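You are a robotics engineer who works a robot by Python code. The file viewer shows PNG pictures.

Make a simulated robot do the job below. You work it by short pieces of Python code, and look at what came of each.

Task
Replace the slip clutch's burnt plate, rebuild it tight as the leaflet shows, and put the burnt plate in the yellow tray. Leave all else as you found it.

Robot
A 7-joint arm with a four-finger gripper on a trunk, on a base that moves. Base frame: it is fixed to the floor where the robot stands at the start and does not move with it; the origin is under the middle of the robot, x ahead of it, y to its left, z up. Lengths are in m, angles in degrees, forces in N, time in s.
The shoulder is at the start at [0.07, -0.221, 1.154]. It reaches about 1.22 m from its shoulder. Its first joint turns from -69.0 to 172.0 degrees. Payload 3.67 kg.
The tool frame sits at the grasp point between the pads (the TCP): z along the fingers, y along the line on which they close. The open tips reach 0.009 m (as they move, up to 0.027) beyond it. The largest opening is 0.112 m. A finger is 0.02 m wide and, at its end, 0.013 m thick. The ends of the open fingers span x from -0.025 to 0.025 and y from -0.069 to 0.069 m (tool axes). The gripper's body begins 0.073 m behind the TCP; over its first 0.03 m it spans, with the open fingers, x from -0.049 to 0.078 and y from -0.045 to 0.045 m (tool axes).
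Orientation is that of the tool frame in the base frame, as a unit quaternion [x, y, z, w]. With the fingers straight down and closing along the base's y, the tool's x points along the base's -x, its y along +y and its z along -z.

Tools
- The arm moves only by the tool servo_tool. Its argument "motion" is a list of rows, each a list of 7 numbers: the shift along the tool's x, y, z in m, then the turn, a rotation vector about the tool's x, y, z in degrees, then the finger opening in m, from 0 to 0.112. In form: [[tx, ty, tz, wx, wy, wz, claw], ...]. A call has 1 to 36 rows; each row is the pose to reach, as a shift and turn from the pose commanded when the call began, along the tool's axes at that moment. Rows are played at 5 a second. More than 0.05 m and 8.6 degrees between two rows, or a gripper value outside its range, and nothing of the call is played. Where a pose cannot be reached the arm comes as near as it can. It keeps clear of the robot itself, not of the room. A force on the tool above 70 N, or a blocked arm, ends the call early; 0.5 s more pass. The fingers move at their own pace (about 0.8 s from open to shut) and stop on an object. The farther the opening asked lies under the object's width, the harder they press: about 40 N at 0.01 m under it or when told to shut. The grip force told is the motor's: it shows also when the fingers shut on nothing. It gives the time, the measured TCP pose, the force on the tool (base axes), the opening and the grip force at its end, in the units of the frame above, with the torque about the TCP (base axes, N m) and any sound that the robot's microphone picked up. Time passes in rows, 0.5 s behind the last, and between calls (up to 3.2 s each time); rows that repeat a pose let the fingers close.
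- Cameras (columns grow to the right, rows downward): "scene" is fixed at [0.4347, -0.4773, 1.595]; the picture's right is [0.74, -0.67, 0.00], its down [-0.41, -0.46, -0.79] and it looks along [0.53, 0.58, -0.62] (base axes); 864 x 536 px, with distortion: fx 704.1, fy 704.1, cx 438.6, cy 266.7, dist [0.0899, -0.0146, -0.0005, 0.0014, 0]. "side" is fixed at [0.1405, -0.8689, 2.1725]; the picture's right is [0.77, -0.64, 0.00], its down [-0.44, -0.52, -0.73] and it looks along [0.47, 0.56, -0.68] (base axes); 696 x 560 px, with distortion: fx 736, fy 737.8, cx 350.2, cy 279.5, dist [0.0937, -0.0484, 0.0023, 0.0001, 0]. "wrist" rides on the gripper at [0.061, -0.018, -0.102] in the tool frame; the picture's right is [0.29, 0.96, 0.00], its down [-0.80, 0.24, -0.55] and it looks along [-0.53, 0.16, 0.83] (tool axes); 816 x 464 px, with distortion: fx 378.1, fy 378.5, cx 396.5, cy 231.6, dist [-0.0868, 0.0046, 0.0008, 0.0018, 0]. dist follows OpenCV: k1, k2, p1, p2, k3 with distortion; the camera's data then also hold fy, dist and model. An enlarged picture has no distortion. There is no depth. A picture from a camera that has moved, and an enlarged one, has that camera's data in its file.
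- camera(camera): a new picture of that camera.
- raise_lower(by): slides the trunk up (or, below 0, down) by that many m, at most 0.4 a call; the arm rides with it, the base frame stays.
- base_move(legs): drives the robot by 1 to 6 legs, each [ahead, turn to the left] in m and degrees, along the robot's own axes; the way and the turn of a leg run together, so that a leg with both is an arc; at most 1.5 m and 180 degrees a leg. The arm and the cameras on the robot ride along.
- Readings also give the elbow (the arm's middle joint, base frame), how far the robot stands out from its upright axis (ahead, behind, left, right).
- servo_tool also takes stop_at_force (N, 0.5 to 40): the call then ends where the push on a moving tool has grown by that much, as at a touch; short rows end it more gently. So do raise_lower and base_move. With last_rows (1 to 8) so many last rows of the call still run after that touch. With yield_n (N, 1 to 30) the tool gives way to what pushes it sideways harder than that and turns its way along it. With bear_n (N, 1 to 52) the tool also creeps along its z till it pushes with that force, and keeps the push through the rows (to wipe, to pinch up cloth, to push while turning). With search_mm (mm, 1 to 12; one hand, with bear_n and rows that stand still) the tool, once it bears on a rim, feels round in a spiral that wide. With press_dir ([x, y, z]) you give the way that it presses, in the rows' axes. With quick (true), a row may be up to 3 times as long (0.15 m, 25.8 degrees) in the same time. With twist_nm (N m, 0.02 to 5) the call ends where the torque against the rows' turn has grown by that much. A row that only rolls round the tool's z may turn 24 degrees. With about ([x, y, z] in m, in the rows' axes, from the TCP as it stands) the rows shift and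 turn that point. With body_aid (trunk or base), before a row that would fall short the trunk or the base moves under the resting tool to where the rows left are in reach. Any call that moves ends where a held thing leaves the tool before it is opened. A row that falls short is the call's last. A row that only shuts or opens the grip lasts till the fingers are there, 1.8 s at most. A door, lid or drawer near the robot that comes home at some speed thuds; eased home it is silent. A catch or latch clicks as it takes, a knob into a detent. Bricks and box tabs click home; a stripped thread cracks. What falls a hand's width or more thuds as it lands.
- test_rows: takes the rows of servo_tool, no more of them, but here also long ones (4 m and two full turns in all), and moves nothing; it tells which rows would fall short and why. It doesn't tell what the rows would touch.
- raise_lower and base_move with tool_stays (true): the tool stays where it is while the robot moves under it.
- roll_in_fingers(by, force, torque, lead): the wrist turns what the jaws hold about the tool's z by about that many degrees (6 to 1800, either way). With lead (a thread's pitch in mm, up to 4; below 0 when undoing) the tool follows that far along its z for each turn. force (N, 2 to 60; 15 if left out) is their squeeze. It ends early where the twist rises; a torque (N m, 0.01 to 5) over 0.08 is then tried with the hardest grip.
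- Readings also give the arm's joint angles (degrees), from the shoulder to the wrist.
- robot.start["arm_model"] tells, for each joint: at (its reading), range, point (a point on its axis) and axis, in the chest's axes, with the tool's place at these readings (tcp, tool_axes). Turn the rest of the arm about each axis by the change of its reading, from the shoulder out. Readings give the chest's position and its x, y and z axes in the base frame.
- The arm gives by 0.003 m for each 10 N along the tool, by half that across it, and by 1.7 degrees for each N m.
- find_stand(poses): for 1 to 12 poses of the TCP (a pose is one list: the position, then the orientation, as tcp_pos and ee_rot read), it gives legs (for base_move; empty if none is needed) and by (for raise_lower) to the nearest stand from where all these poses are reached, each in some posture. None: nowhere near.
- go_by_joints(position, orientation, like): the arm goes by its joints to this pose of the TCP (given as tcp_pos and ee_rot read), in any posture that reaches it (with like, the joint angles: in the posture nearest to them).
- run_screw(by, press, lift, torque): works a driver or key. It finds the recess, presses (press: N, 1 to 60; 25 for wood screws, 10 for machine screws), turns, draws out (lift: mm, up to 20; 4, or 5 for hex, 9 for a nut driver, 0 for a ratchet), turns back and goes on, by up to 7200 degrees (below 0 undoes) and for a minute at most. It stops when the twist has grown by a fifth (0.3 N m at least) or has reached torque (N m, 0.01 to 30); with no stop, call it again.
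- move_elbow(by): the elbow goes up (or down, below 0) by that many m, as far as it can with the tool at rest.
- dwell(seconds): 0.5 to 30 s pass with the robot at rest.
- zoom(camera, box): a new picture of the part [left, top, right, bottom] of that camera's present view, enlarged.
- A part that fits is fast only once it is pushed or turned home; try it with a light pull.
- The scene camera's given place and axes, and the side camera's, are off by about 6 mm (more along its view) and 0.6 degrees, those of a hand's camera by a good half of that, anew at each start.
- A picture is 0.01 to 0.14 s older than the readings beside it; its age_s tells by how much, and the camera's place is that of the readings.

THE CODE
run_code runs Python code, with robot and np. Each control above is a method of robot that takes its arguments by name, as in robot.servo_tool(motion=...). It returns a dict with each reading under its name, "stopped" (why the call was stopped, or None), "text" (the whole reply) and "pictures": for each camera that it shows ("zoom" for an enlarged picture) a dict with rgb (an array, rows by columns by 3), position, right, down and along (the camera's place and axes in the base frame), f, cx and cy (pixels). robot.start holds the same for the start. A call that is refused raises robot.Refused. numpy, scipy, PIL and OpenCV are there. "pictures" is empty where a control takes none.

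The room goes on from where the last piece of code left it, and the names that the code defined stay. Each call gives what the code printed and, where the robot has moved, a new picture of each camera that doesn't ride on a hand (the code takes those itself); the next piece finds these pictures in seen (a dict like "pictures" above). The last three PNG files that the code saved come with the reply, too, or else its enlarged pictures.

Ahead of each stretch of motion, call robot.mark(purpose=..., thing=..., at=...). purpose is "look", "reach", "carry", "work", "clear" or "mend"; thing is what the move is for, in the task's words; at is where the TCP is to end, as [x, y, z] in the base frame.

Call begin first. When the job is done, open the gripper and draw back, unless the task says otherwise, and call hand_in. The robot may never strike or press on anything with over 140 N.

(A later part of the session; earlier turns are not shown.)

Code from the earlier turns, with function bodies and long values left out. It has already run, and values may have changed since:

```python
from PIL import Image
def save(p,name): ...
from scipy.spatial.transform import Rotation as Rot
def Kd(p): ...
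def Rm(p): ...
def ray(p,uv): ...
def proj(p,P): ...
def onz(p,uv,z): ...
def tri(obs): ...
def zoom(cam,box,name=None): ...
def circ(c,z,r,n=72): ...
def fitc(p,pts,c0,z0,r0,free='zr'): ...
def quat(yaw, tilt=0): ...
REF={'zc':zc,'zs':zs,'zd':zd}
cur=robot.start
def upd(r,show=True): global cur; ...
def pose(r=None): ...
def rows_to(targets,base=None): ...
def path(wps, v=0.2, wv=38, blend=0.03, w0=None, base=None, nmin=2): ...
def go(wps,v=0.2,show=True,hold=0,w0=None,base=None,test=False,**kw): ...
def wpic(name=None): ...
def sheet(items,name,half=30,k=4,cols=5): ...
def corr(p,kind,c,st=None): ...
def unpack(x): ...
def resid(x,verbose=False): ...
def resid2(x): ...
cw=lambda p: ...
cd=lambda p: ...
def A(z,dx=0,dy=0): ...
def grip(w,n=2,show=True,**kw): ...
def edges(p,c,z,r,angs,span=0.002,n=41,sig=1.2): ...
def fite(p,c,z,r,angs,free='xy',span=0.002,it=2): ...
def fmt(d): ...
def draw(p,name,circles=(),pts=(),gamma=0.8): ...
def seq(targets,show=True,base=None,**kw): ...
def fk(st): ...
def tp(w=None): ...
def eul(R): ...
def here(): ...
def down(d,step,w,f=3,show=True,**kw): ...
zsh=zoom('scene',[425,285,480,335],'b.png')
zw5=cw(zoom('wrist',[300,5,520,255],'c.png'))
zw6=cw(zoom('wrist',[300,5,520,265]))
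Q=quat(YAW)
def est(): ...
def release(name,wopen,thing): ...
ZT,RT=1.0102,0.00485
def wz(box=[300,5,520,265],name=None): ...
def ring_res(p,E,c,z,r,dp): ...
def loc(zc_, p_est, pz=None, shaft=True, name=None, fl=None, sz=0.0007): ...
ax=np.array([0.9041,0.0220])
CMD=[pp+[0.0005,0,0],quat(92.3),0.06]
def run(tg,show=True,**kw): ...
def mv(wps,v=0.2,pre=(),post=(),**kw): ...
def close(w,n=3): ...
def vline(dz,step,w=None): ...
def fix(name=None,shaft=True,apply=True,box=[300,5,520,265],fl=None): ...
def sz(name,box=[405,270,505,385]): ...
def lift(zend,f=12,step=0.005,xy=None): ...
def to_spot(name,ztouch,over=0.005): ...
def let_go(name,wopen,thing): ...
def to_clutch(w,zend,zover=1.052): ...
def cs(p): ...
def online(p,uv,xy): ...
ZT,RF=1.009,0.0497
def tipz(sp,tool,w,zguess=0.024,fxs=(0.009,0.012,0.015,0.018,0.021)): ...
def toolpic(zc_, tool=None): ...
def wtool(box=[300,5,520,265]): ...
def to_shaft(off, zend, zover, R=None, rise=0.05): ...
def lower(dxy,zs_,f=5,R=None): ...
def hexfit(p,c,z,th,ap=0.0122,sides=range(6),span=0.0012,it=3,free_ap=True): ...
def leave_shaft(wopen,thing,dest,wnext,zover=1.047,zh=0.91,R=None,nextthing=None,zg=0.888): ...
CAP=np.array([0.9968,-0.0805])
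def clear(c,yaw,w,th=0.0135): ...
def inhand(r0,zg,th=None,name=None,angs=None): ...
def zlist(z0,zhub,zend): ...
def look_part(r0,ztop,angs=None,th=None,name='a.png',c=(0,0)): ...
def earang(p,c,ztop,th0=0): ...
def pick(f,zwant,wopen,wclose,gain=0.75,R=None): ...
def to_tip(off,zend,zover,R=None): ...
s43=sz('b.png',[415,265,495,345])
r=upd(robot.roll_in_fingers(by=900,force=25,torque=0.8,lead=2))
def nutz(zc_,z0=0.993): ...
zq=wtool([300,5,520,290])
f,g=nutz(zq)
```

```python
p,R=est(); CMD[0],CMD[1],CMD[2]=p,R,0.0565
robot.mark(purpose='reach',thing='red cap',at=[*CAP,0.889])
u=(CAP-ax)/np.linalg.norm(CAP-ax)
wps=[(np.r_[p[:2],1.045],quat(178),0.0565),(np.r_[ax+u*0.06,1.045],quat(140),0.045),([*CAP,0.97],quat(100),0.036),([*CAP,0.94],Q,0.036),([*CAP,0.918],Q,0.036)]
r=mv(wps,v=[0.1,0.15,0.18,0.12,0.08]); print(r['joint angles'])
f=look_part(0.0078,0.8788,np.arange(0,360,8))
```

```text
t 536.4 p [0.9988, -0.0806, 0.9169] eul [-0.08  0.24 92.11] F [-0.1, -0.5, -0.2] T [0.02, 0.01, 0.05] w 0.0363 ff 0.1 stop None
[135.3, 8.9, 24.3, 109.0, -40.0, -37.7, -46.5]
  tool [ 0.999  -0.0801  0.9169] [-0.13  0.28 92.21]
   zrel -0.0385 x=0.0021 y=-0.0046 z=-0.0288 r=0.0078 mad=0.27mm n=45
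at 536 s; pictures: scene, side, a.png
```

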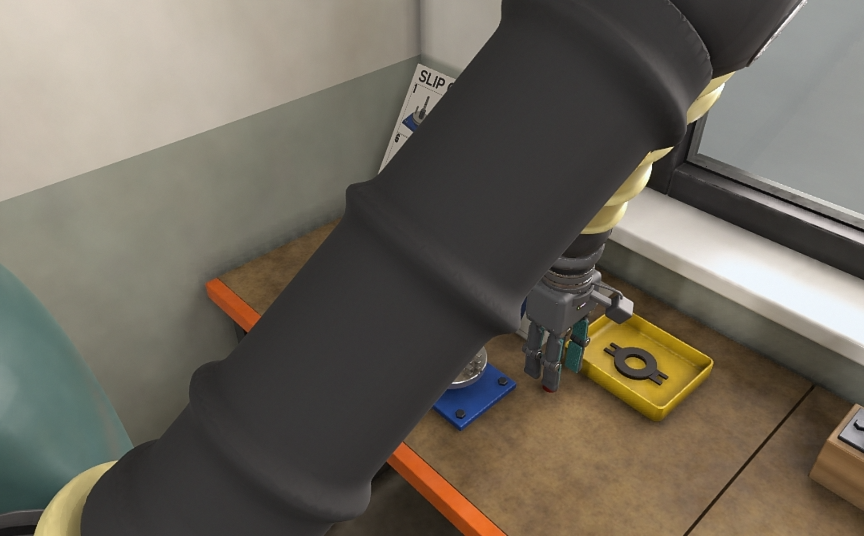

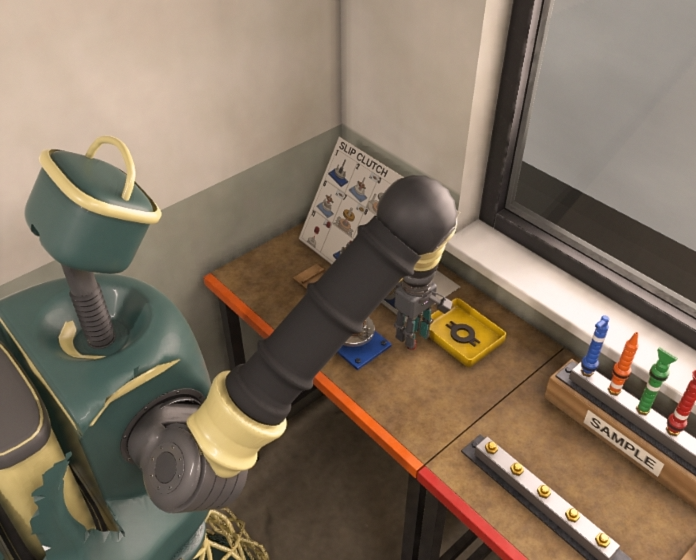

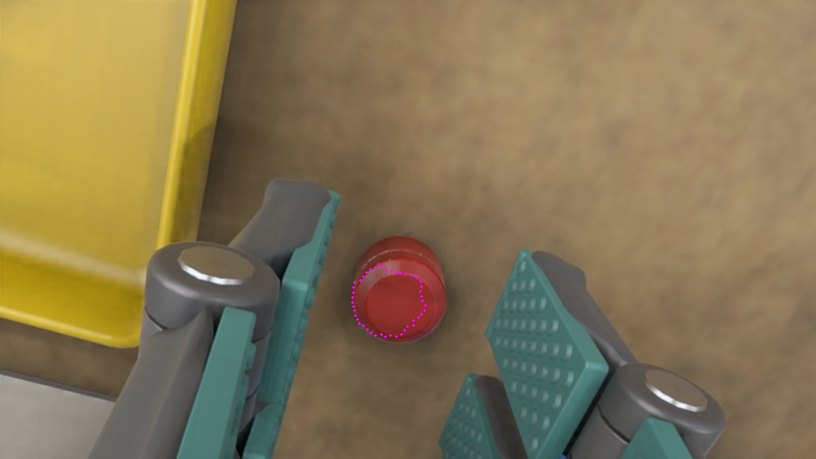

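```python
t=f['pic']; zrel=f['zrel']
g=fite(t,[-0.002,0],zrel-0.003,0.0108,np.arange(0,180,4),'xy',span=0.0015,it=3); print('shoulder',fmt(g))
h=fite(t,[-0.002,0],zrel-0.0173,0.0108,np.arange(-160,-20,4),'xy',span=0.0015,it=3); print('foot',fmt(h))
draw(t,'c.png',[],[g['E'],h['E']])
assert abs(g['x']-h['x'])<0.001 and abs(g['y']-h['y'])<0.0015
ff=dict(x=(g['x']+h['x'])/2,y=(g['y']+h['y'])/2,z=zrel,zrel=zrel,R=f['R'])
pick(ff,-0.0115,0.032,0.010)
assert 0.018<cur['grip_width']<0.022
zp=wtool([340,120,470,260]); t=toolpic(zp); zt_=0.8788-est()[0][2]
g=fite(t,[-0.0005,0],zt_-0.003,0.0108,np.arange(30,150,4),'xy',span=0.0015,it=3); print('in hand',zt_,fmt(g)); draw(t,'c.png',[],[g['E']])
```

```text
shoulder x=-0.0022 y=-0.0002 z=-0.0415 r=0.0108 mad=0.17mm n=45
foot x=-0.0020 y=-0.0002 z=-0.0558 r=0.0108 mad=0.04mm n=35
t 538.5 p [0.9968, -0.0783, 0.89] eul [ 0.    0.16 92.27] F [0.0, 0.1, 0.4] T [0.0, 0.01, 0.01] w 0.02 ff 37.7 stop None
   mean force: [0.1, 0.01, 0.34]
in hand -0.01198206283817338 x=-0.0006 y=-0.0007 z=-0.0150 r=0.0108 mad=0.05mm n=30
at 539 s; pictures: scene, side, c.png
```

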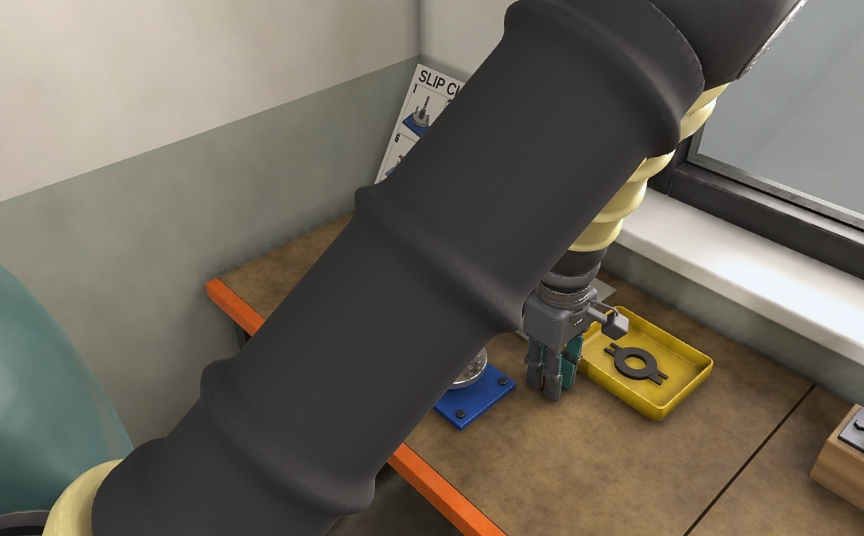

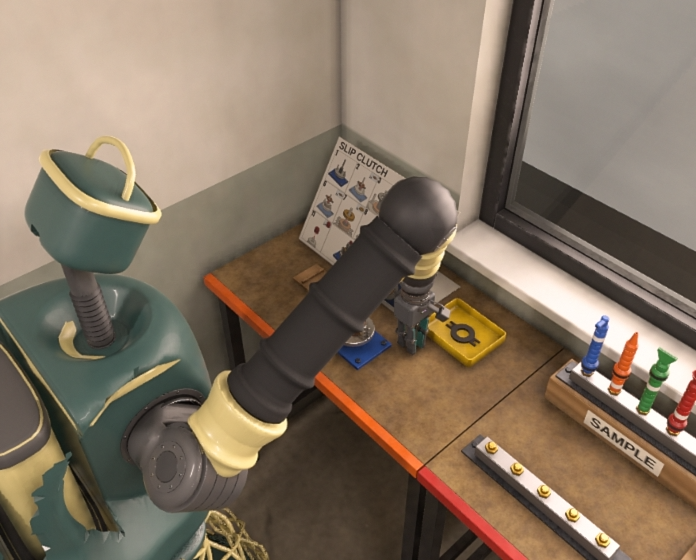

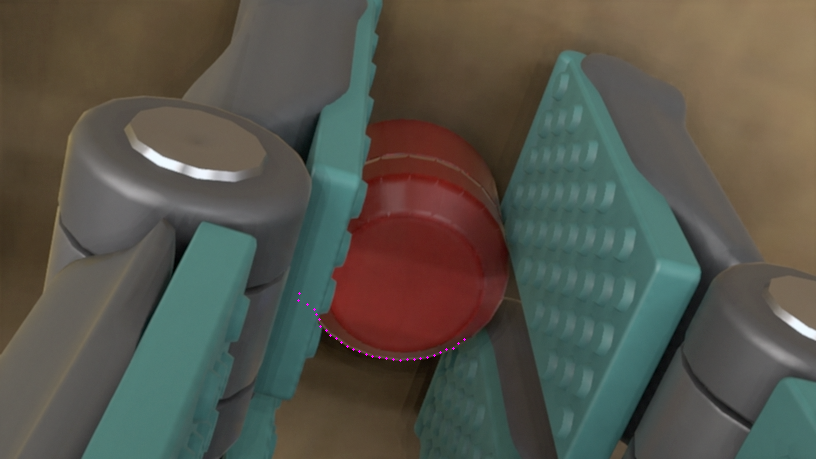

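```python
off=np.array([g['x'],g['y']])
CMD[1]=Rot.from_euler('xyz',[0,0.15,92.2],degrees=True)*Rot.from_quat([0,1,0,0])
robot.mark(purpose='carry',thing='red cap',at=A(1.0285))
r=to_tip(off,1.0435,1.054)
z42=fix('a.png',apply=False,shaft=False); s45=sz('b.png',[415,265,495,345])
zt=z42['tool'][0][2]+zt_
f=fite(z42,ax,zt-0.003,0.0108,np.arange(45,150,4),'xy',span=0.002,it=3); print('cap',fmt(f))
print('shaft foot in nut',fmt(fite(z42,ax,0.9924,0.0199,np.arange(-130,-40,3),'xy',span=0.002,it=3)))
```

```text
t 541.3 p [0.9057, 0.0225, 1.0433] eul [ 0.16 -0.16 91.78] F [-0.4, 0.6, -0.1] T [-0.02, 0.0, 0.0] w 0.02 ff 38.2 stop None
   flange +1.3 -0.4 mad 0.09 -> tool [0.9056 0.0223 1.0432] dp [-1.4  0.5  0.6]
   cmd [0.9047 0.0227 1.0435] eul [-0.05 -0.13 91.67]
cap x=0.9051 y=0.0213 z=1.0282 r=0.0108 mad=0.04mm n=27
shaft foot in nut x=0.9038 y=0.0219 z=0.9924 r=0.0199 mad=0.03mm n=30
at 541 s; pictures: scene, side, a.png, b.png
```

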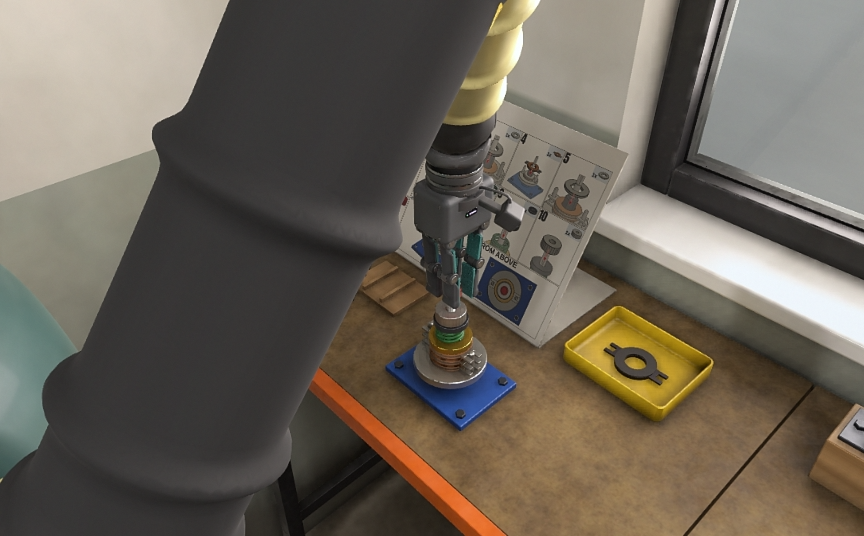

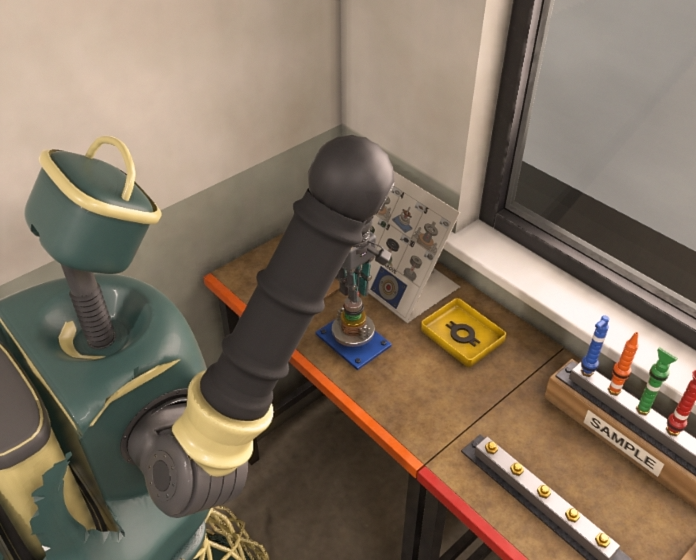

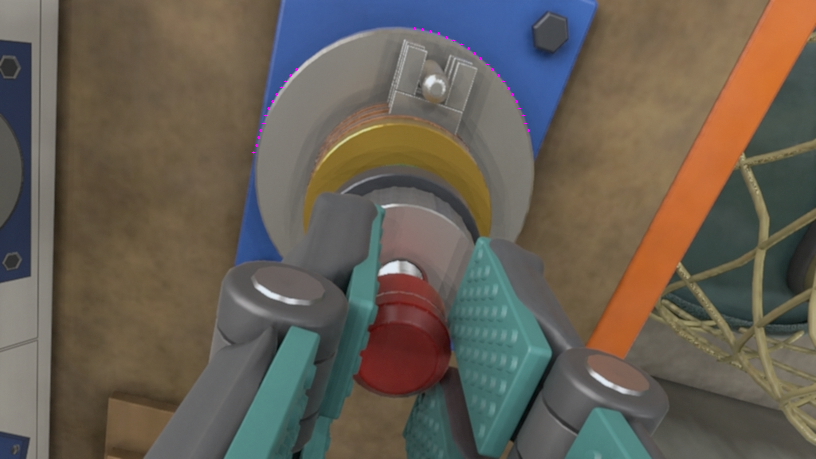

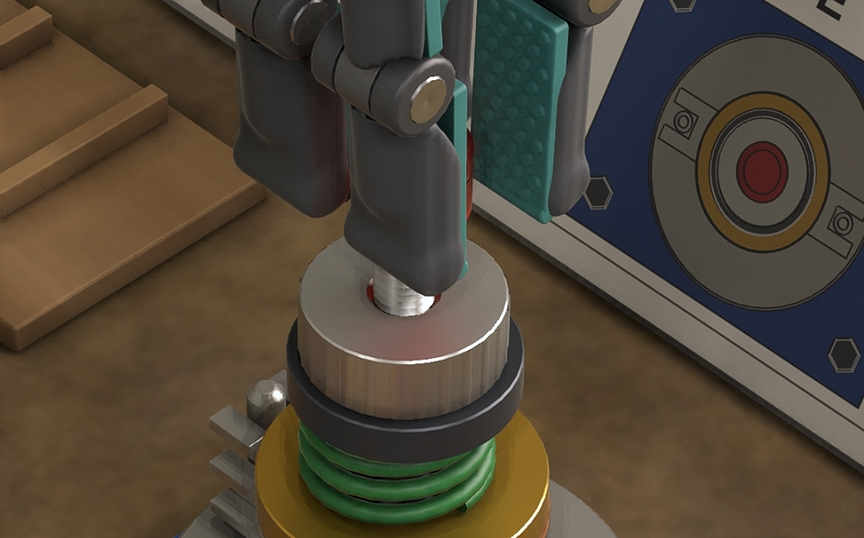

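```python
CMD[0][2]=1.0432
r=lower([-0.001,0.0004],[1.0415,1.040,1.0385,1.037,1.0355,1.034,1.033,1.032,1.031,1.030,1.029,1.028,1.027,1.026],f=5)
z43=fix('a.png',apply=False,shaft=False); s46=sz('b.png',[415,265,495,345])
```

```text
t 544.7 p [0.9043, 0.0239, 1.03] eul [ 0.16 -0.16 91.78] F [-0.1, 1.0, 1.4] T [0.04, -0.01, 0.01] w 0.02 ff 37.5 stop stopped in row 14: the force on the tool changed by as much as was asked; the commanded pose now lies on the row's line, as far along as the tool got
   flange -1.0 +1.1 mad 0.08 -> tool [0.9048 0.0228 1.03  ] dp [ 1.  -1.1 -0. ]
   cmd [0.904  0.0239 1.03  ] eul [ 0.06 -0.13 91.64]
at 545 s; pictures: scene, side, a.png, b.png
```

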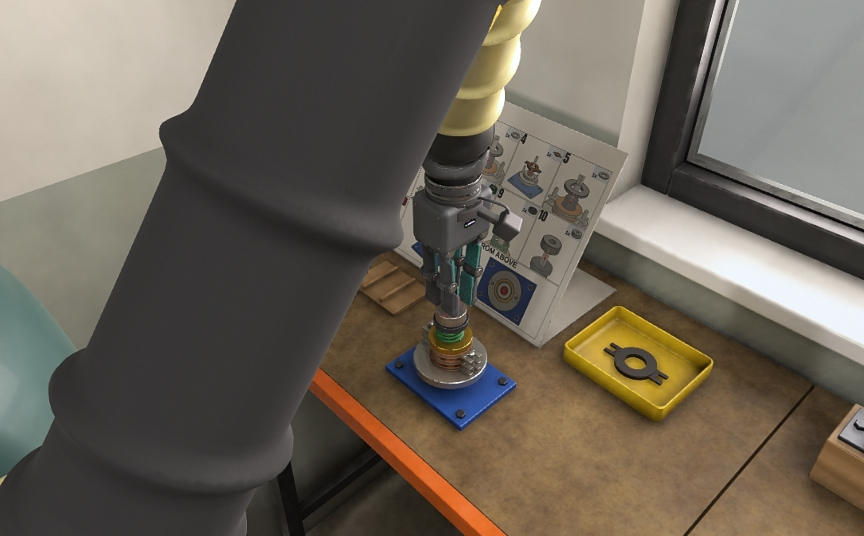

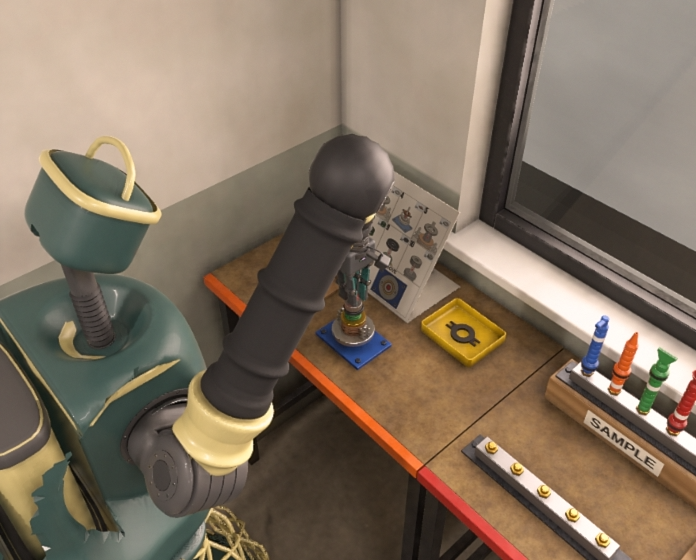

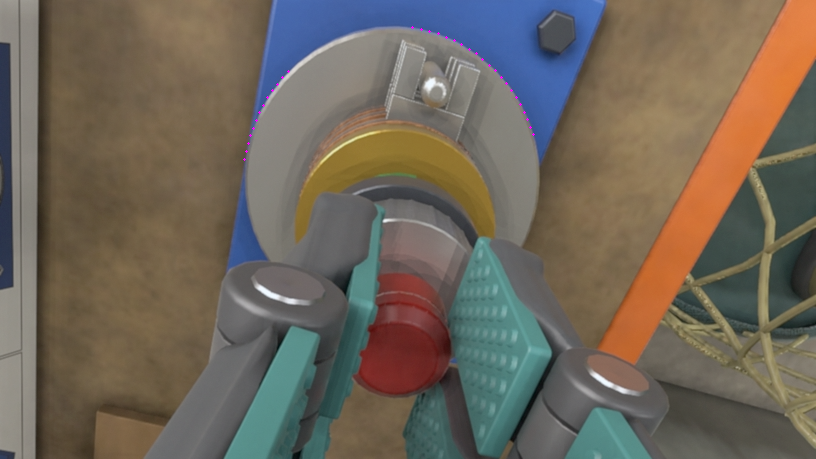

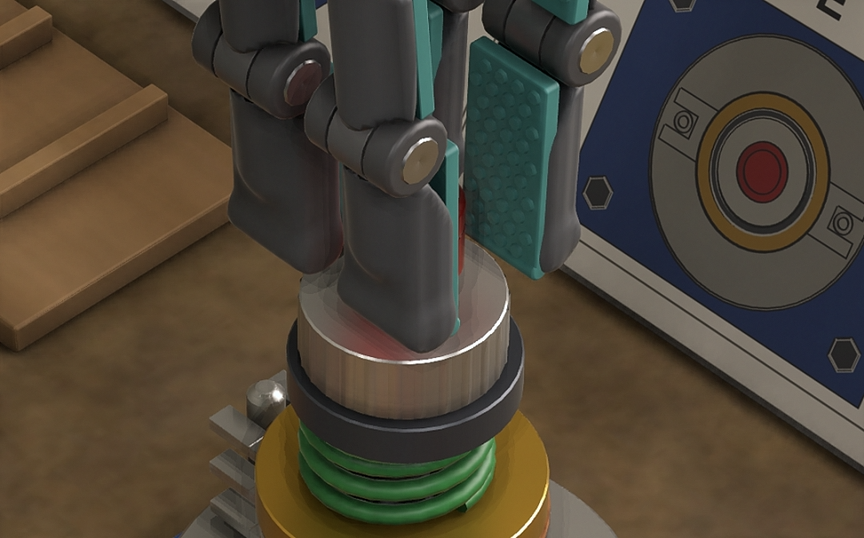

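```python
robot.mark(purpose='work',thing='red cap',at=A(1.028))
r=run(vline(-0.013,0.001),stop_at_force=25); print(r['text'])
z44=fix('a.png',apply=False,shaft=False); s47=sz('b.png',[415,265,495,345])
t=toolpic(wtool([340,120,470,260])); print(fmt(fite(t,[-0.0006,-0.0007],zt_-0.003,0.0108,np.arange(45,150,4),'xy',span=0.0015,it=3)))
```

```text
t 547.6 p [0.904, 0.0227, 1.0284] eul [ 0.24 -0.08 91.62] F [-3.6, -3.2, 3.0] T [-0.09, 0.09, -0.01] w 0.0197 ff 37.9 stop stopped in row 12: the force on the tool changed by as much as was asked; the commanded pose now lies on the row's line, as far along as the tool got
   heard: snap
t: 547.6
tcp_pos: [0.904, 0.0227, 1.0284]
ee_rot: [0.717, -0.697, -0.002, 0.001]
contact_force: [-3.6, -3.2, 3.0]
wrist_torque: [-0.09, 0.09, -0.01]
grip_width: 0.0197
finger_force: 37.9
joint angles: [147.9, 4.2, 34.0, 116.0, -30.7, -42.8, -39.9]
elbow: [0.6751, -0.2371, 1.5824]
joints allow a turn about the tool's z of: [100.0, -160.0]
trunk travel left (down, up): [-0.606, 0.234]
robot x, y, heading: [0.304, -0.0022, 0.1]
stands out: [0.67, 0.28, 0.3, 0.326]
chest position: [0.3013, 0.0002, 1.1575]
chest axes: [[1.0, 0.0001, 0.0001], [-0.0001, 1.0, 0.0002], [-0.0001, -0.0002, 1.0]]
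heard: snap
stopped in row 12: the force on the tool changed by as much as was asked; the commanded pose now lies on the row's line, as far along as the tool got
   flange +0.6 +0.8 mad 0.08 -> tool [0.9042 0.0228 1.0288] dp [-0.6 -0.8 -0.4]
   cmd [0.9044 0.0232 1.0288] eul [ 0.01  0.05 91.67]
x=-0.0007 y=-0.0008 z=-0.0150 r=0.0108 mad=0.05mm n=27
at 548 s; pictures: scene, side, a.png, b.png
```

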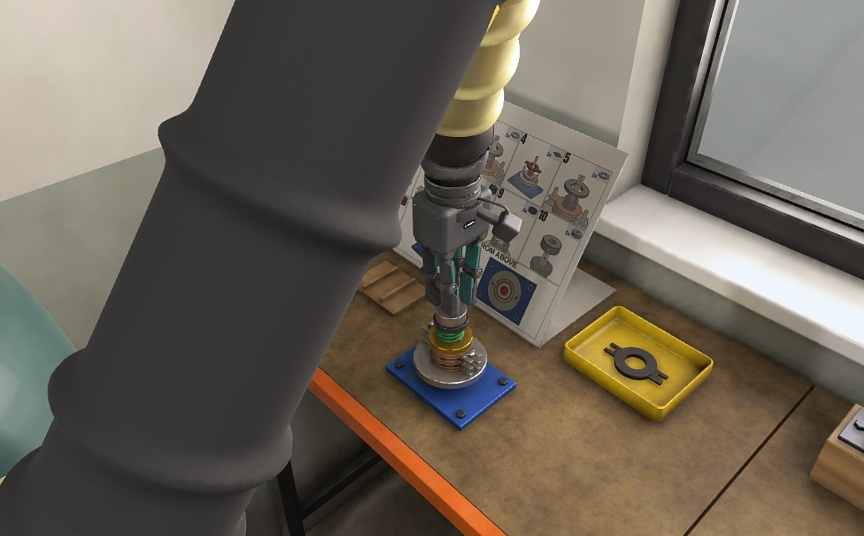

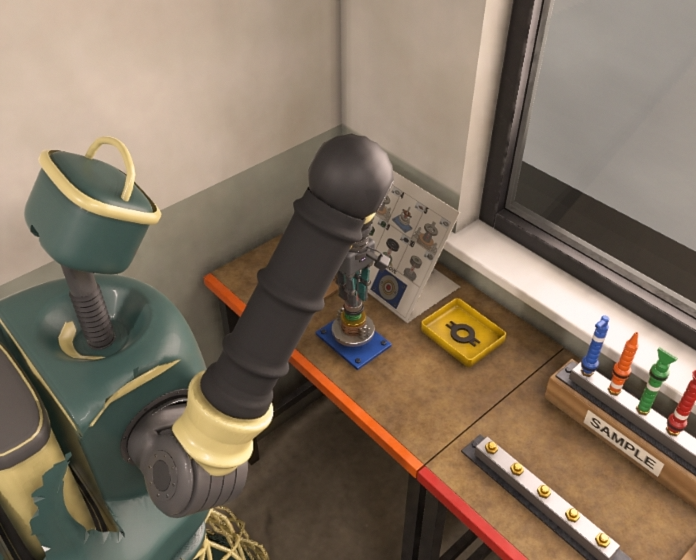

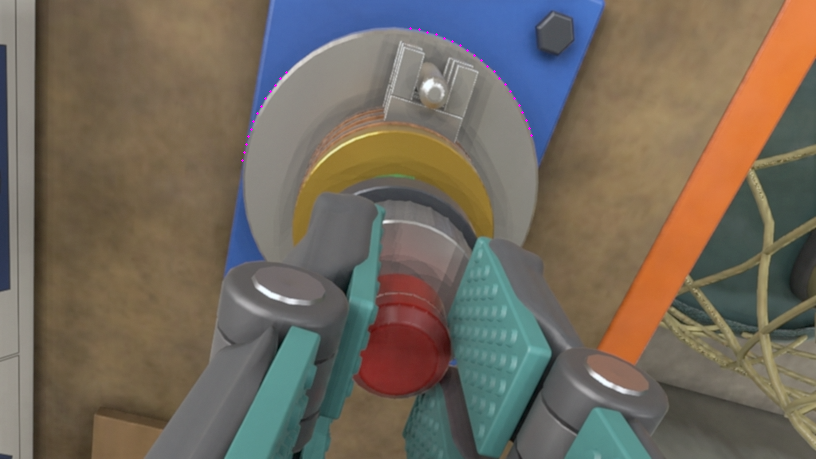

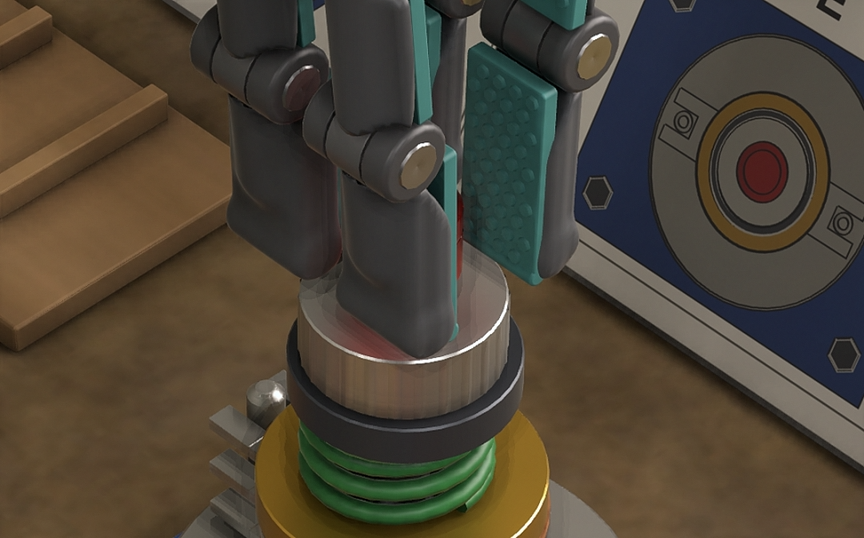

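```python
tg=vline(0.002,0.0004); tg+=[tg[-1]]*3
r=run(tg,stop_at_force=7); print(r['text'])
s48=sz('b.png',[415,265,495,345])
```

```text
t 549.3 p [0.904, 0.0227, 1.0284] eul [ 0.16 -0.16 91.62] F [-1.3, -3.5, -1.4] T [-0.08, 0.02, -0.05] w 0.0197 ff 37.4 stop None
   mean force: [0.01, -3.59, -2.12]
t: 549.3
tcp_pos: [0.904, 0.0227, 1.0284]
ee_rot: [0.717, -0.697, -0.002, 0.0]
contact_force: [-1.3, -3.5, -1.4]
mean force: [0.01, -3.59, -2.12]
wrist_torque: [-0.08, 0.02, -0.05]
grip_width: 0.0197
finger_force: 37.4
joint angles: [147.9, 4.2, 34.0, 116.1, -30.7, -42.7, -39.9]
elbow: [0.6751, -0.2371, 1.5824]
joints allow a turn about the tool's z of: [100.0, -160.0]
trunk travel left (down, up): [-0.606, 0.234]
robot x, y, heading: [0.304, -0.0022, 0.1]
stands out: [0.67, 0.28, 0.3, 0.327]
chest position: [0.3017, -0.0001, 1.1577]
chest axes: [[1.0, -0.0001, -0.0002], [0.0001, 1.0, 0.0005], [0.0002, -0.0005, 1.0]]
at 549 s; pictures: scene, side, b.png
```

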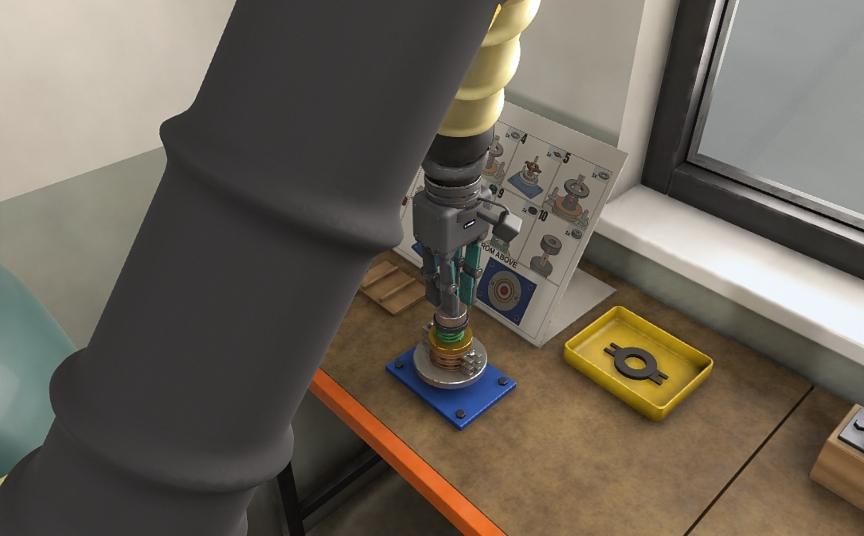

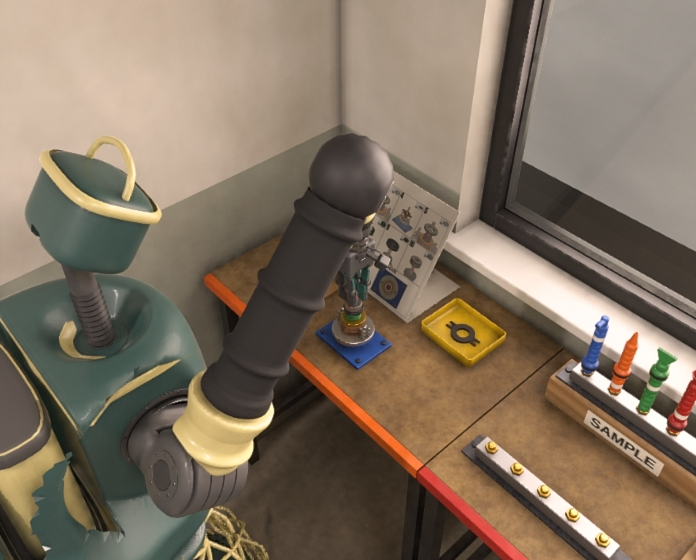

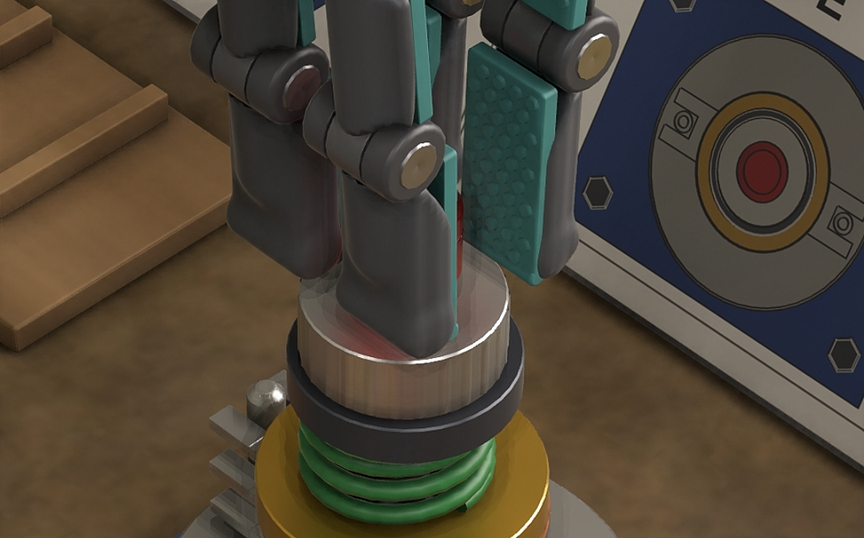

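```python
p=CMD[0].copy()
robot.mark(purpose='clear',thing='slip clutch',at=[0.80,0.14,1.15])
r=mv([(p+[0,0,0.05],Q,0.055),([0.87,0.06,1.125],Q,0.07),([0.80,0.14,1.15],Q,0.08)],v=[0.1,0.16,0.18],pre=[(p,CMD[1],0.045)]*2)
zf=zoom('scene',[405,285,495,395])
im=np.hstack([REF['zc']['rgb'][:,220:650],zf['rgb'][:,220:650]]); Image.fromarray(im).save('a.png')
zfc=cs(zf); z0c=cs(REF['zc'])
for nm,z0,r0,an in [('cap top',1.0165,0.008,np.arange(0,360,8)),('nut top',0.9925,0.0199,np.arange(-230,-40,3)),('seat bot',0.970,0.0228,np.arange(-200,-70,3)),('brass top',0.9467,0.0288,np.arange(-200,-70,3))]:
    print(nm,'first %.4f'%fite(z0c,ax,z0,r0,an,'z',span=0.001,it=3)['z'],'now %.4f'%fite(zfc,ax,z0,r0,an,'z',span=0.001,it=3)['z'])
zoom('scene',[340,240,730,440],'b.png'); zoom('side',[310,280,400,370],'c.png');
```

```text
t 552.3 p [0.8014, 0.139, 1.1496] eul [-0.25 -0.24 91.54] F [-0.1, -0.4, 0.5] T [0.01, 0.0, 0.03] w 0.0793 ff 0.0 stop None
cap top first 1.0171 now 1.0171
nut top first 0.9925 now 0.9921
seat bot first 0.9692 now 0.9692
brass top first 0.9464 now 0.9457
at 552 s; pictures: scene, side, a.png, b.png, c.png
```

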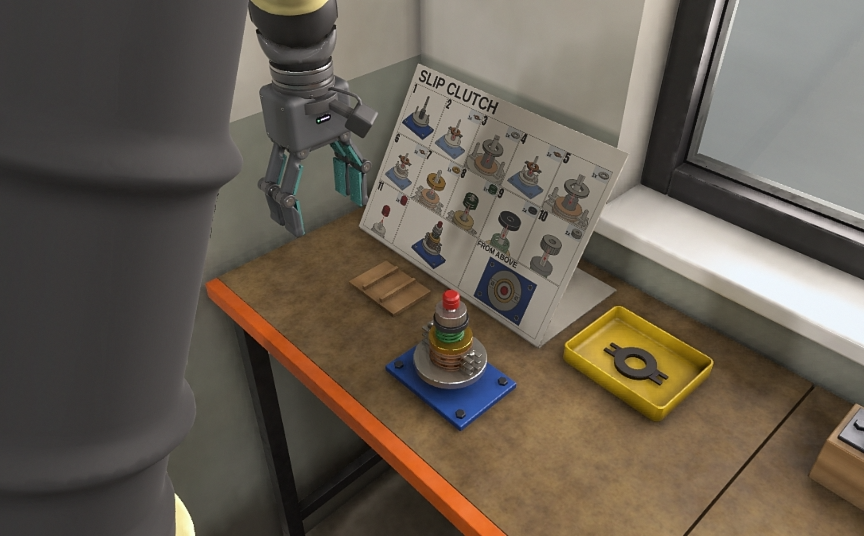

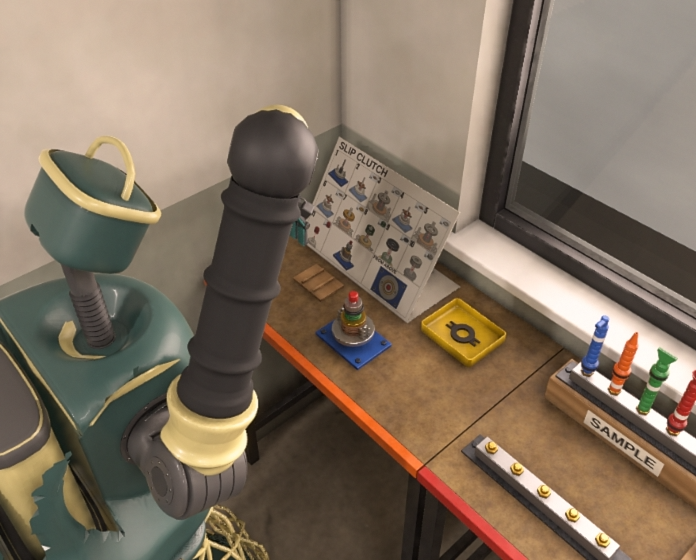

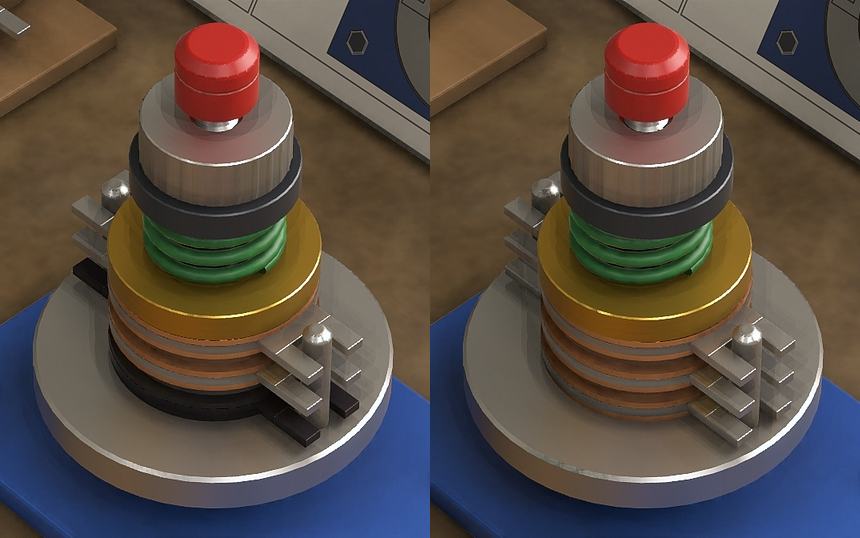

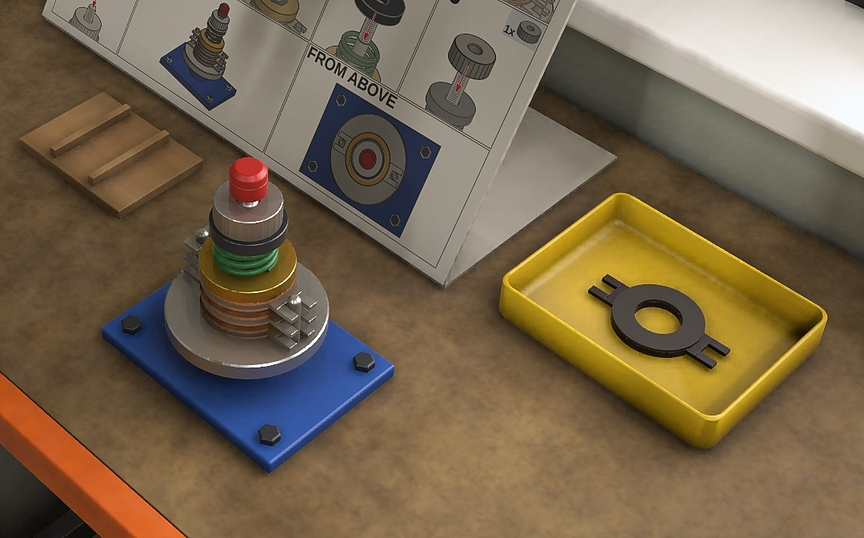

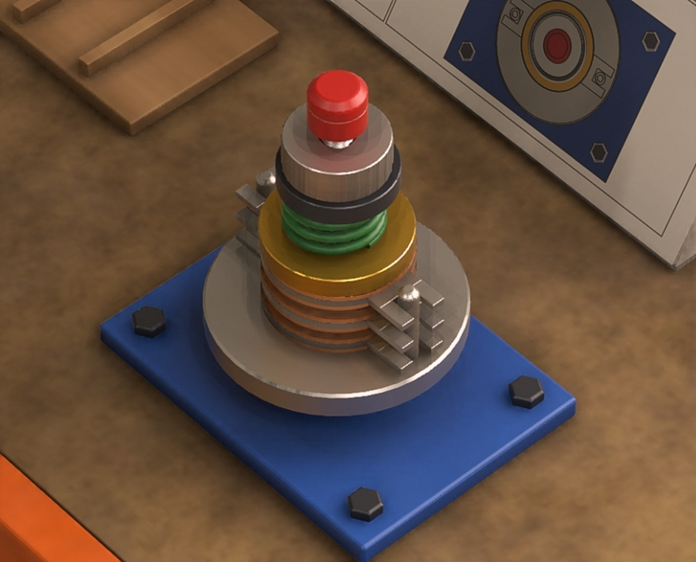

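Request:
hand_in()

```text
Handed in.
```

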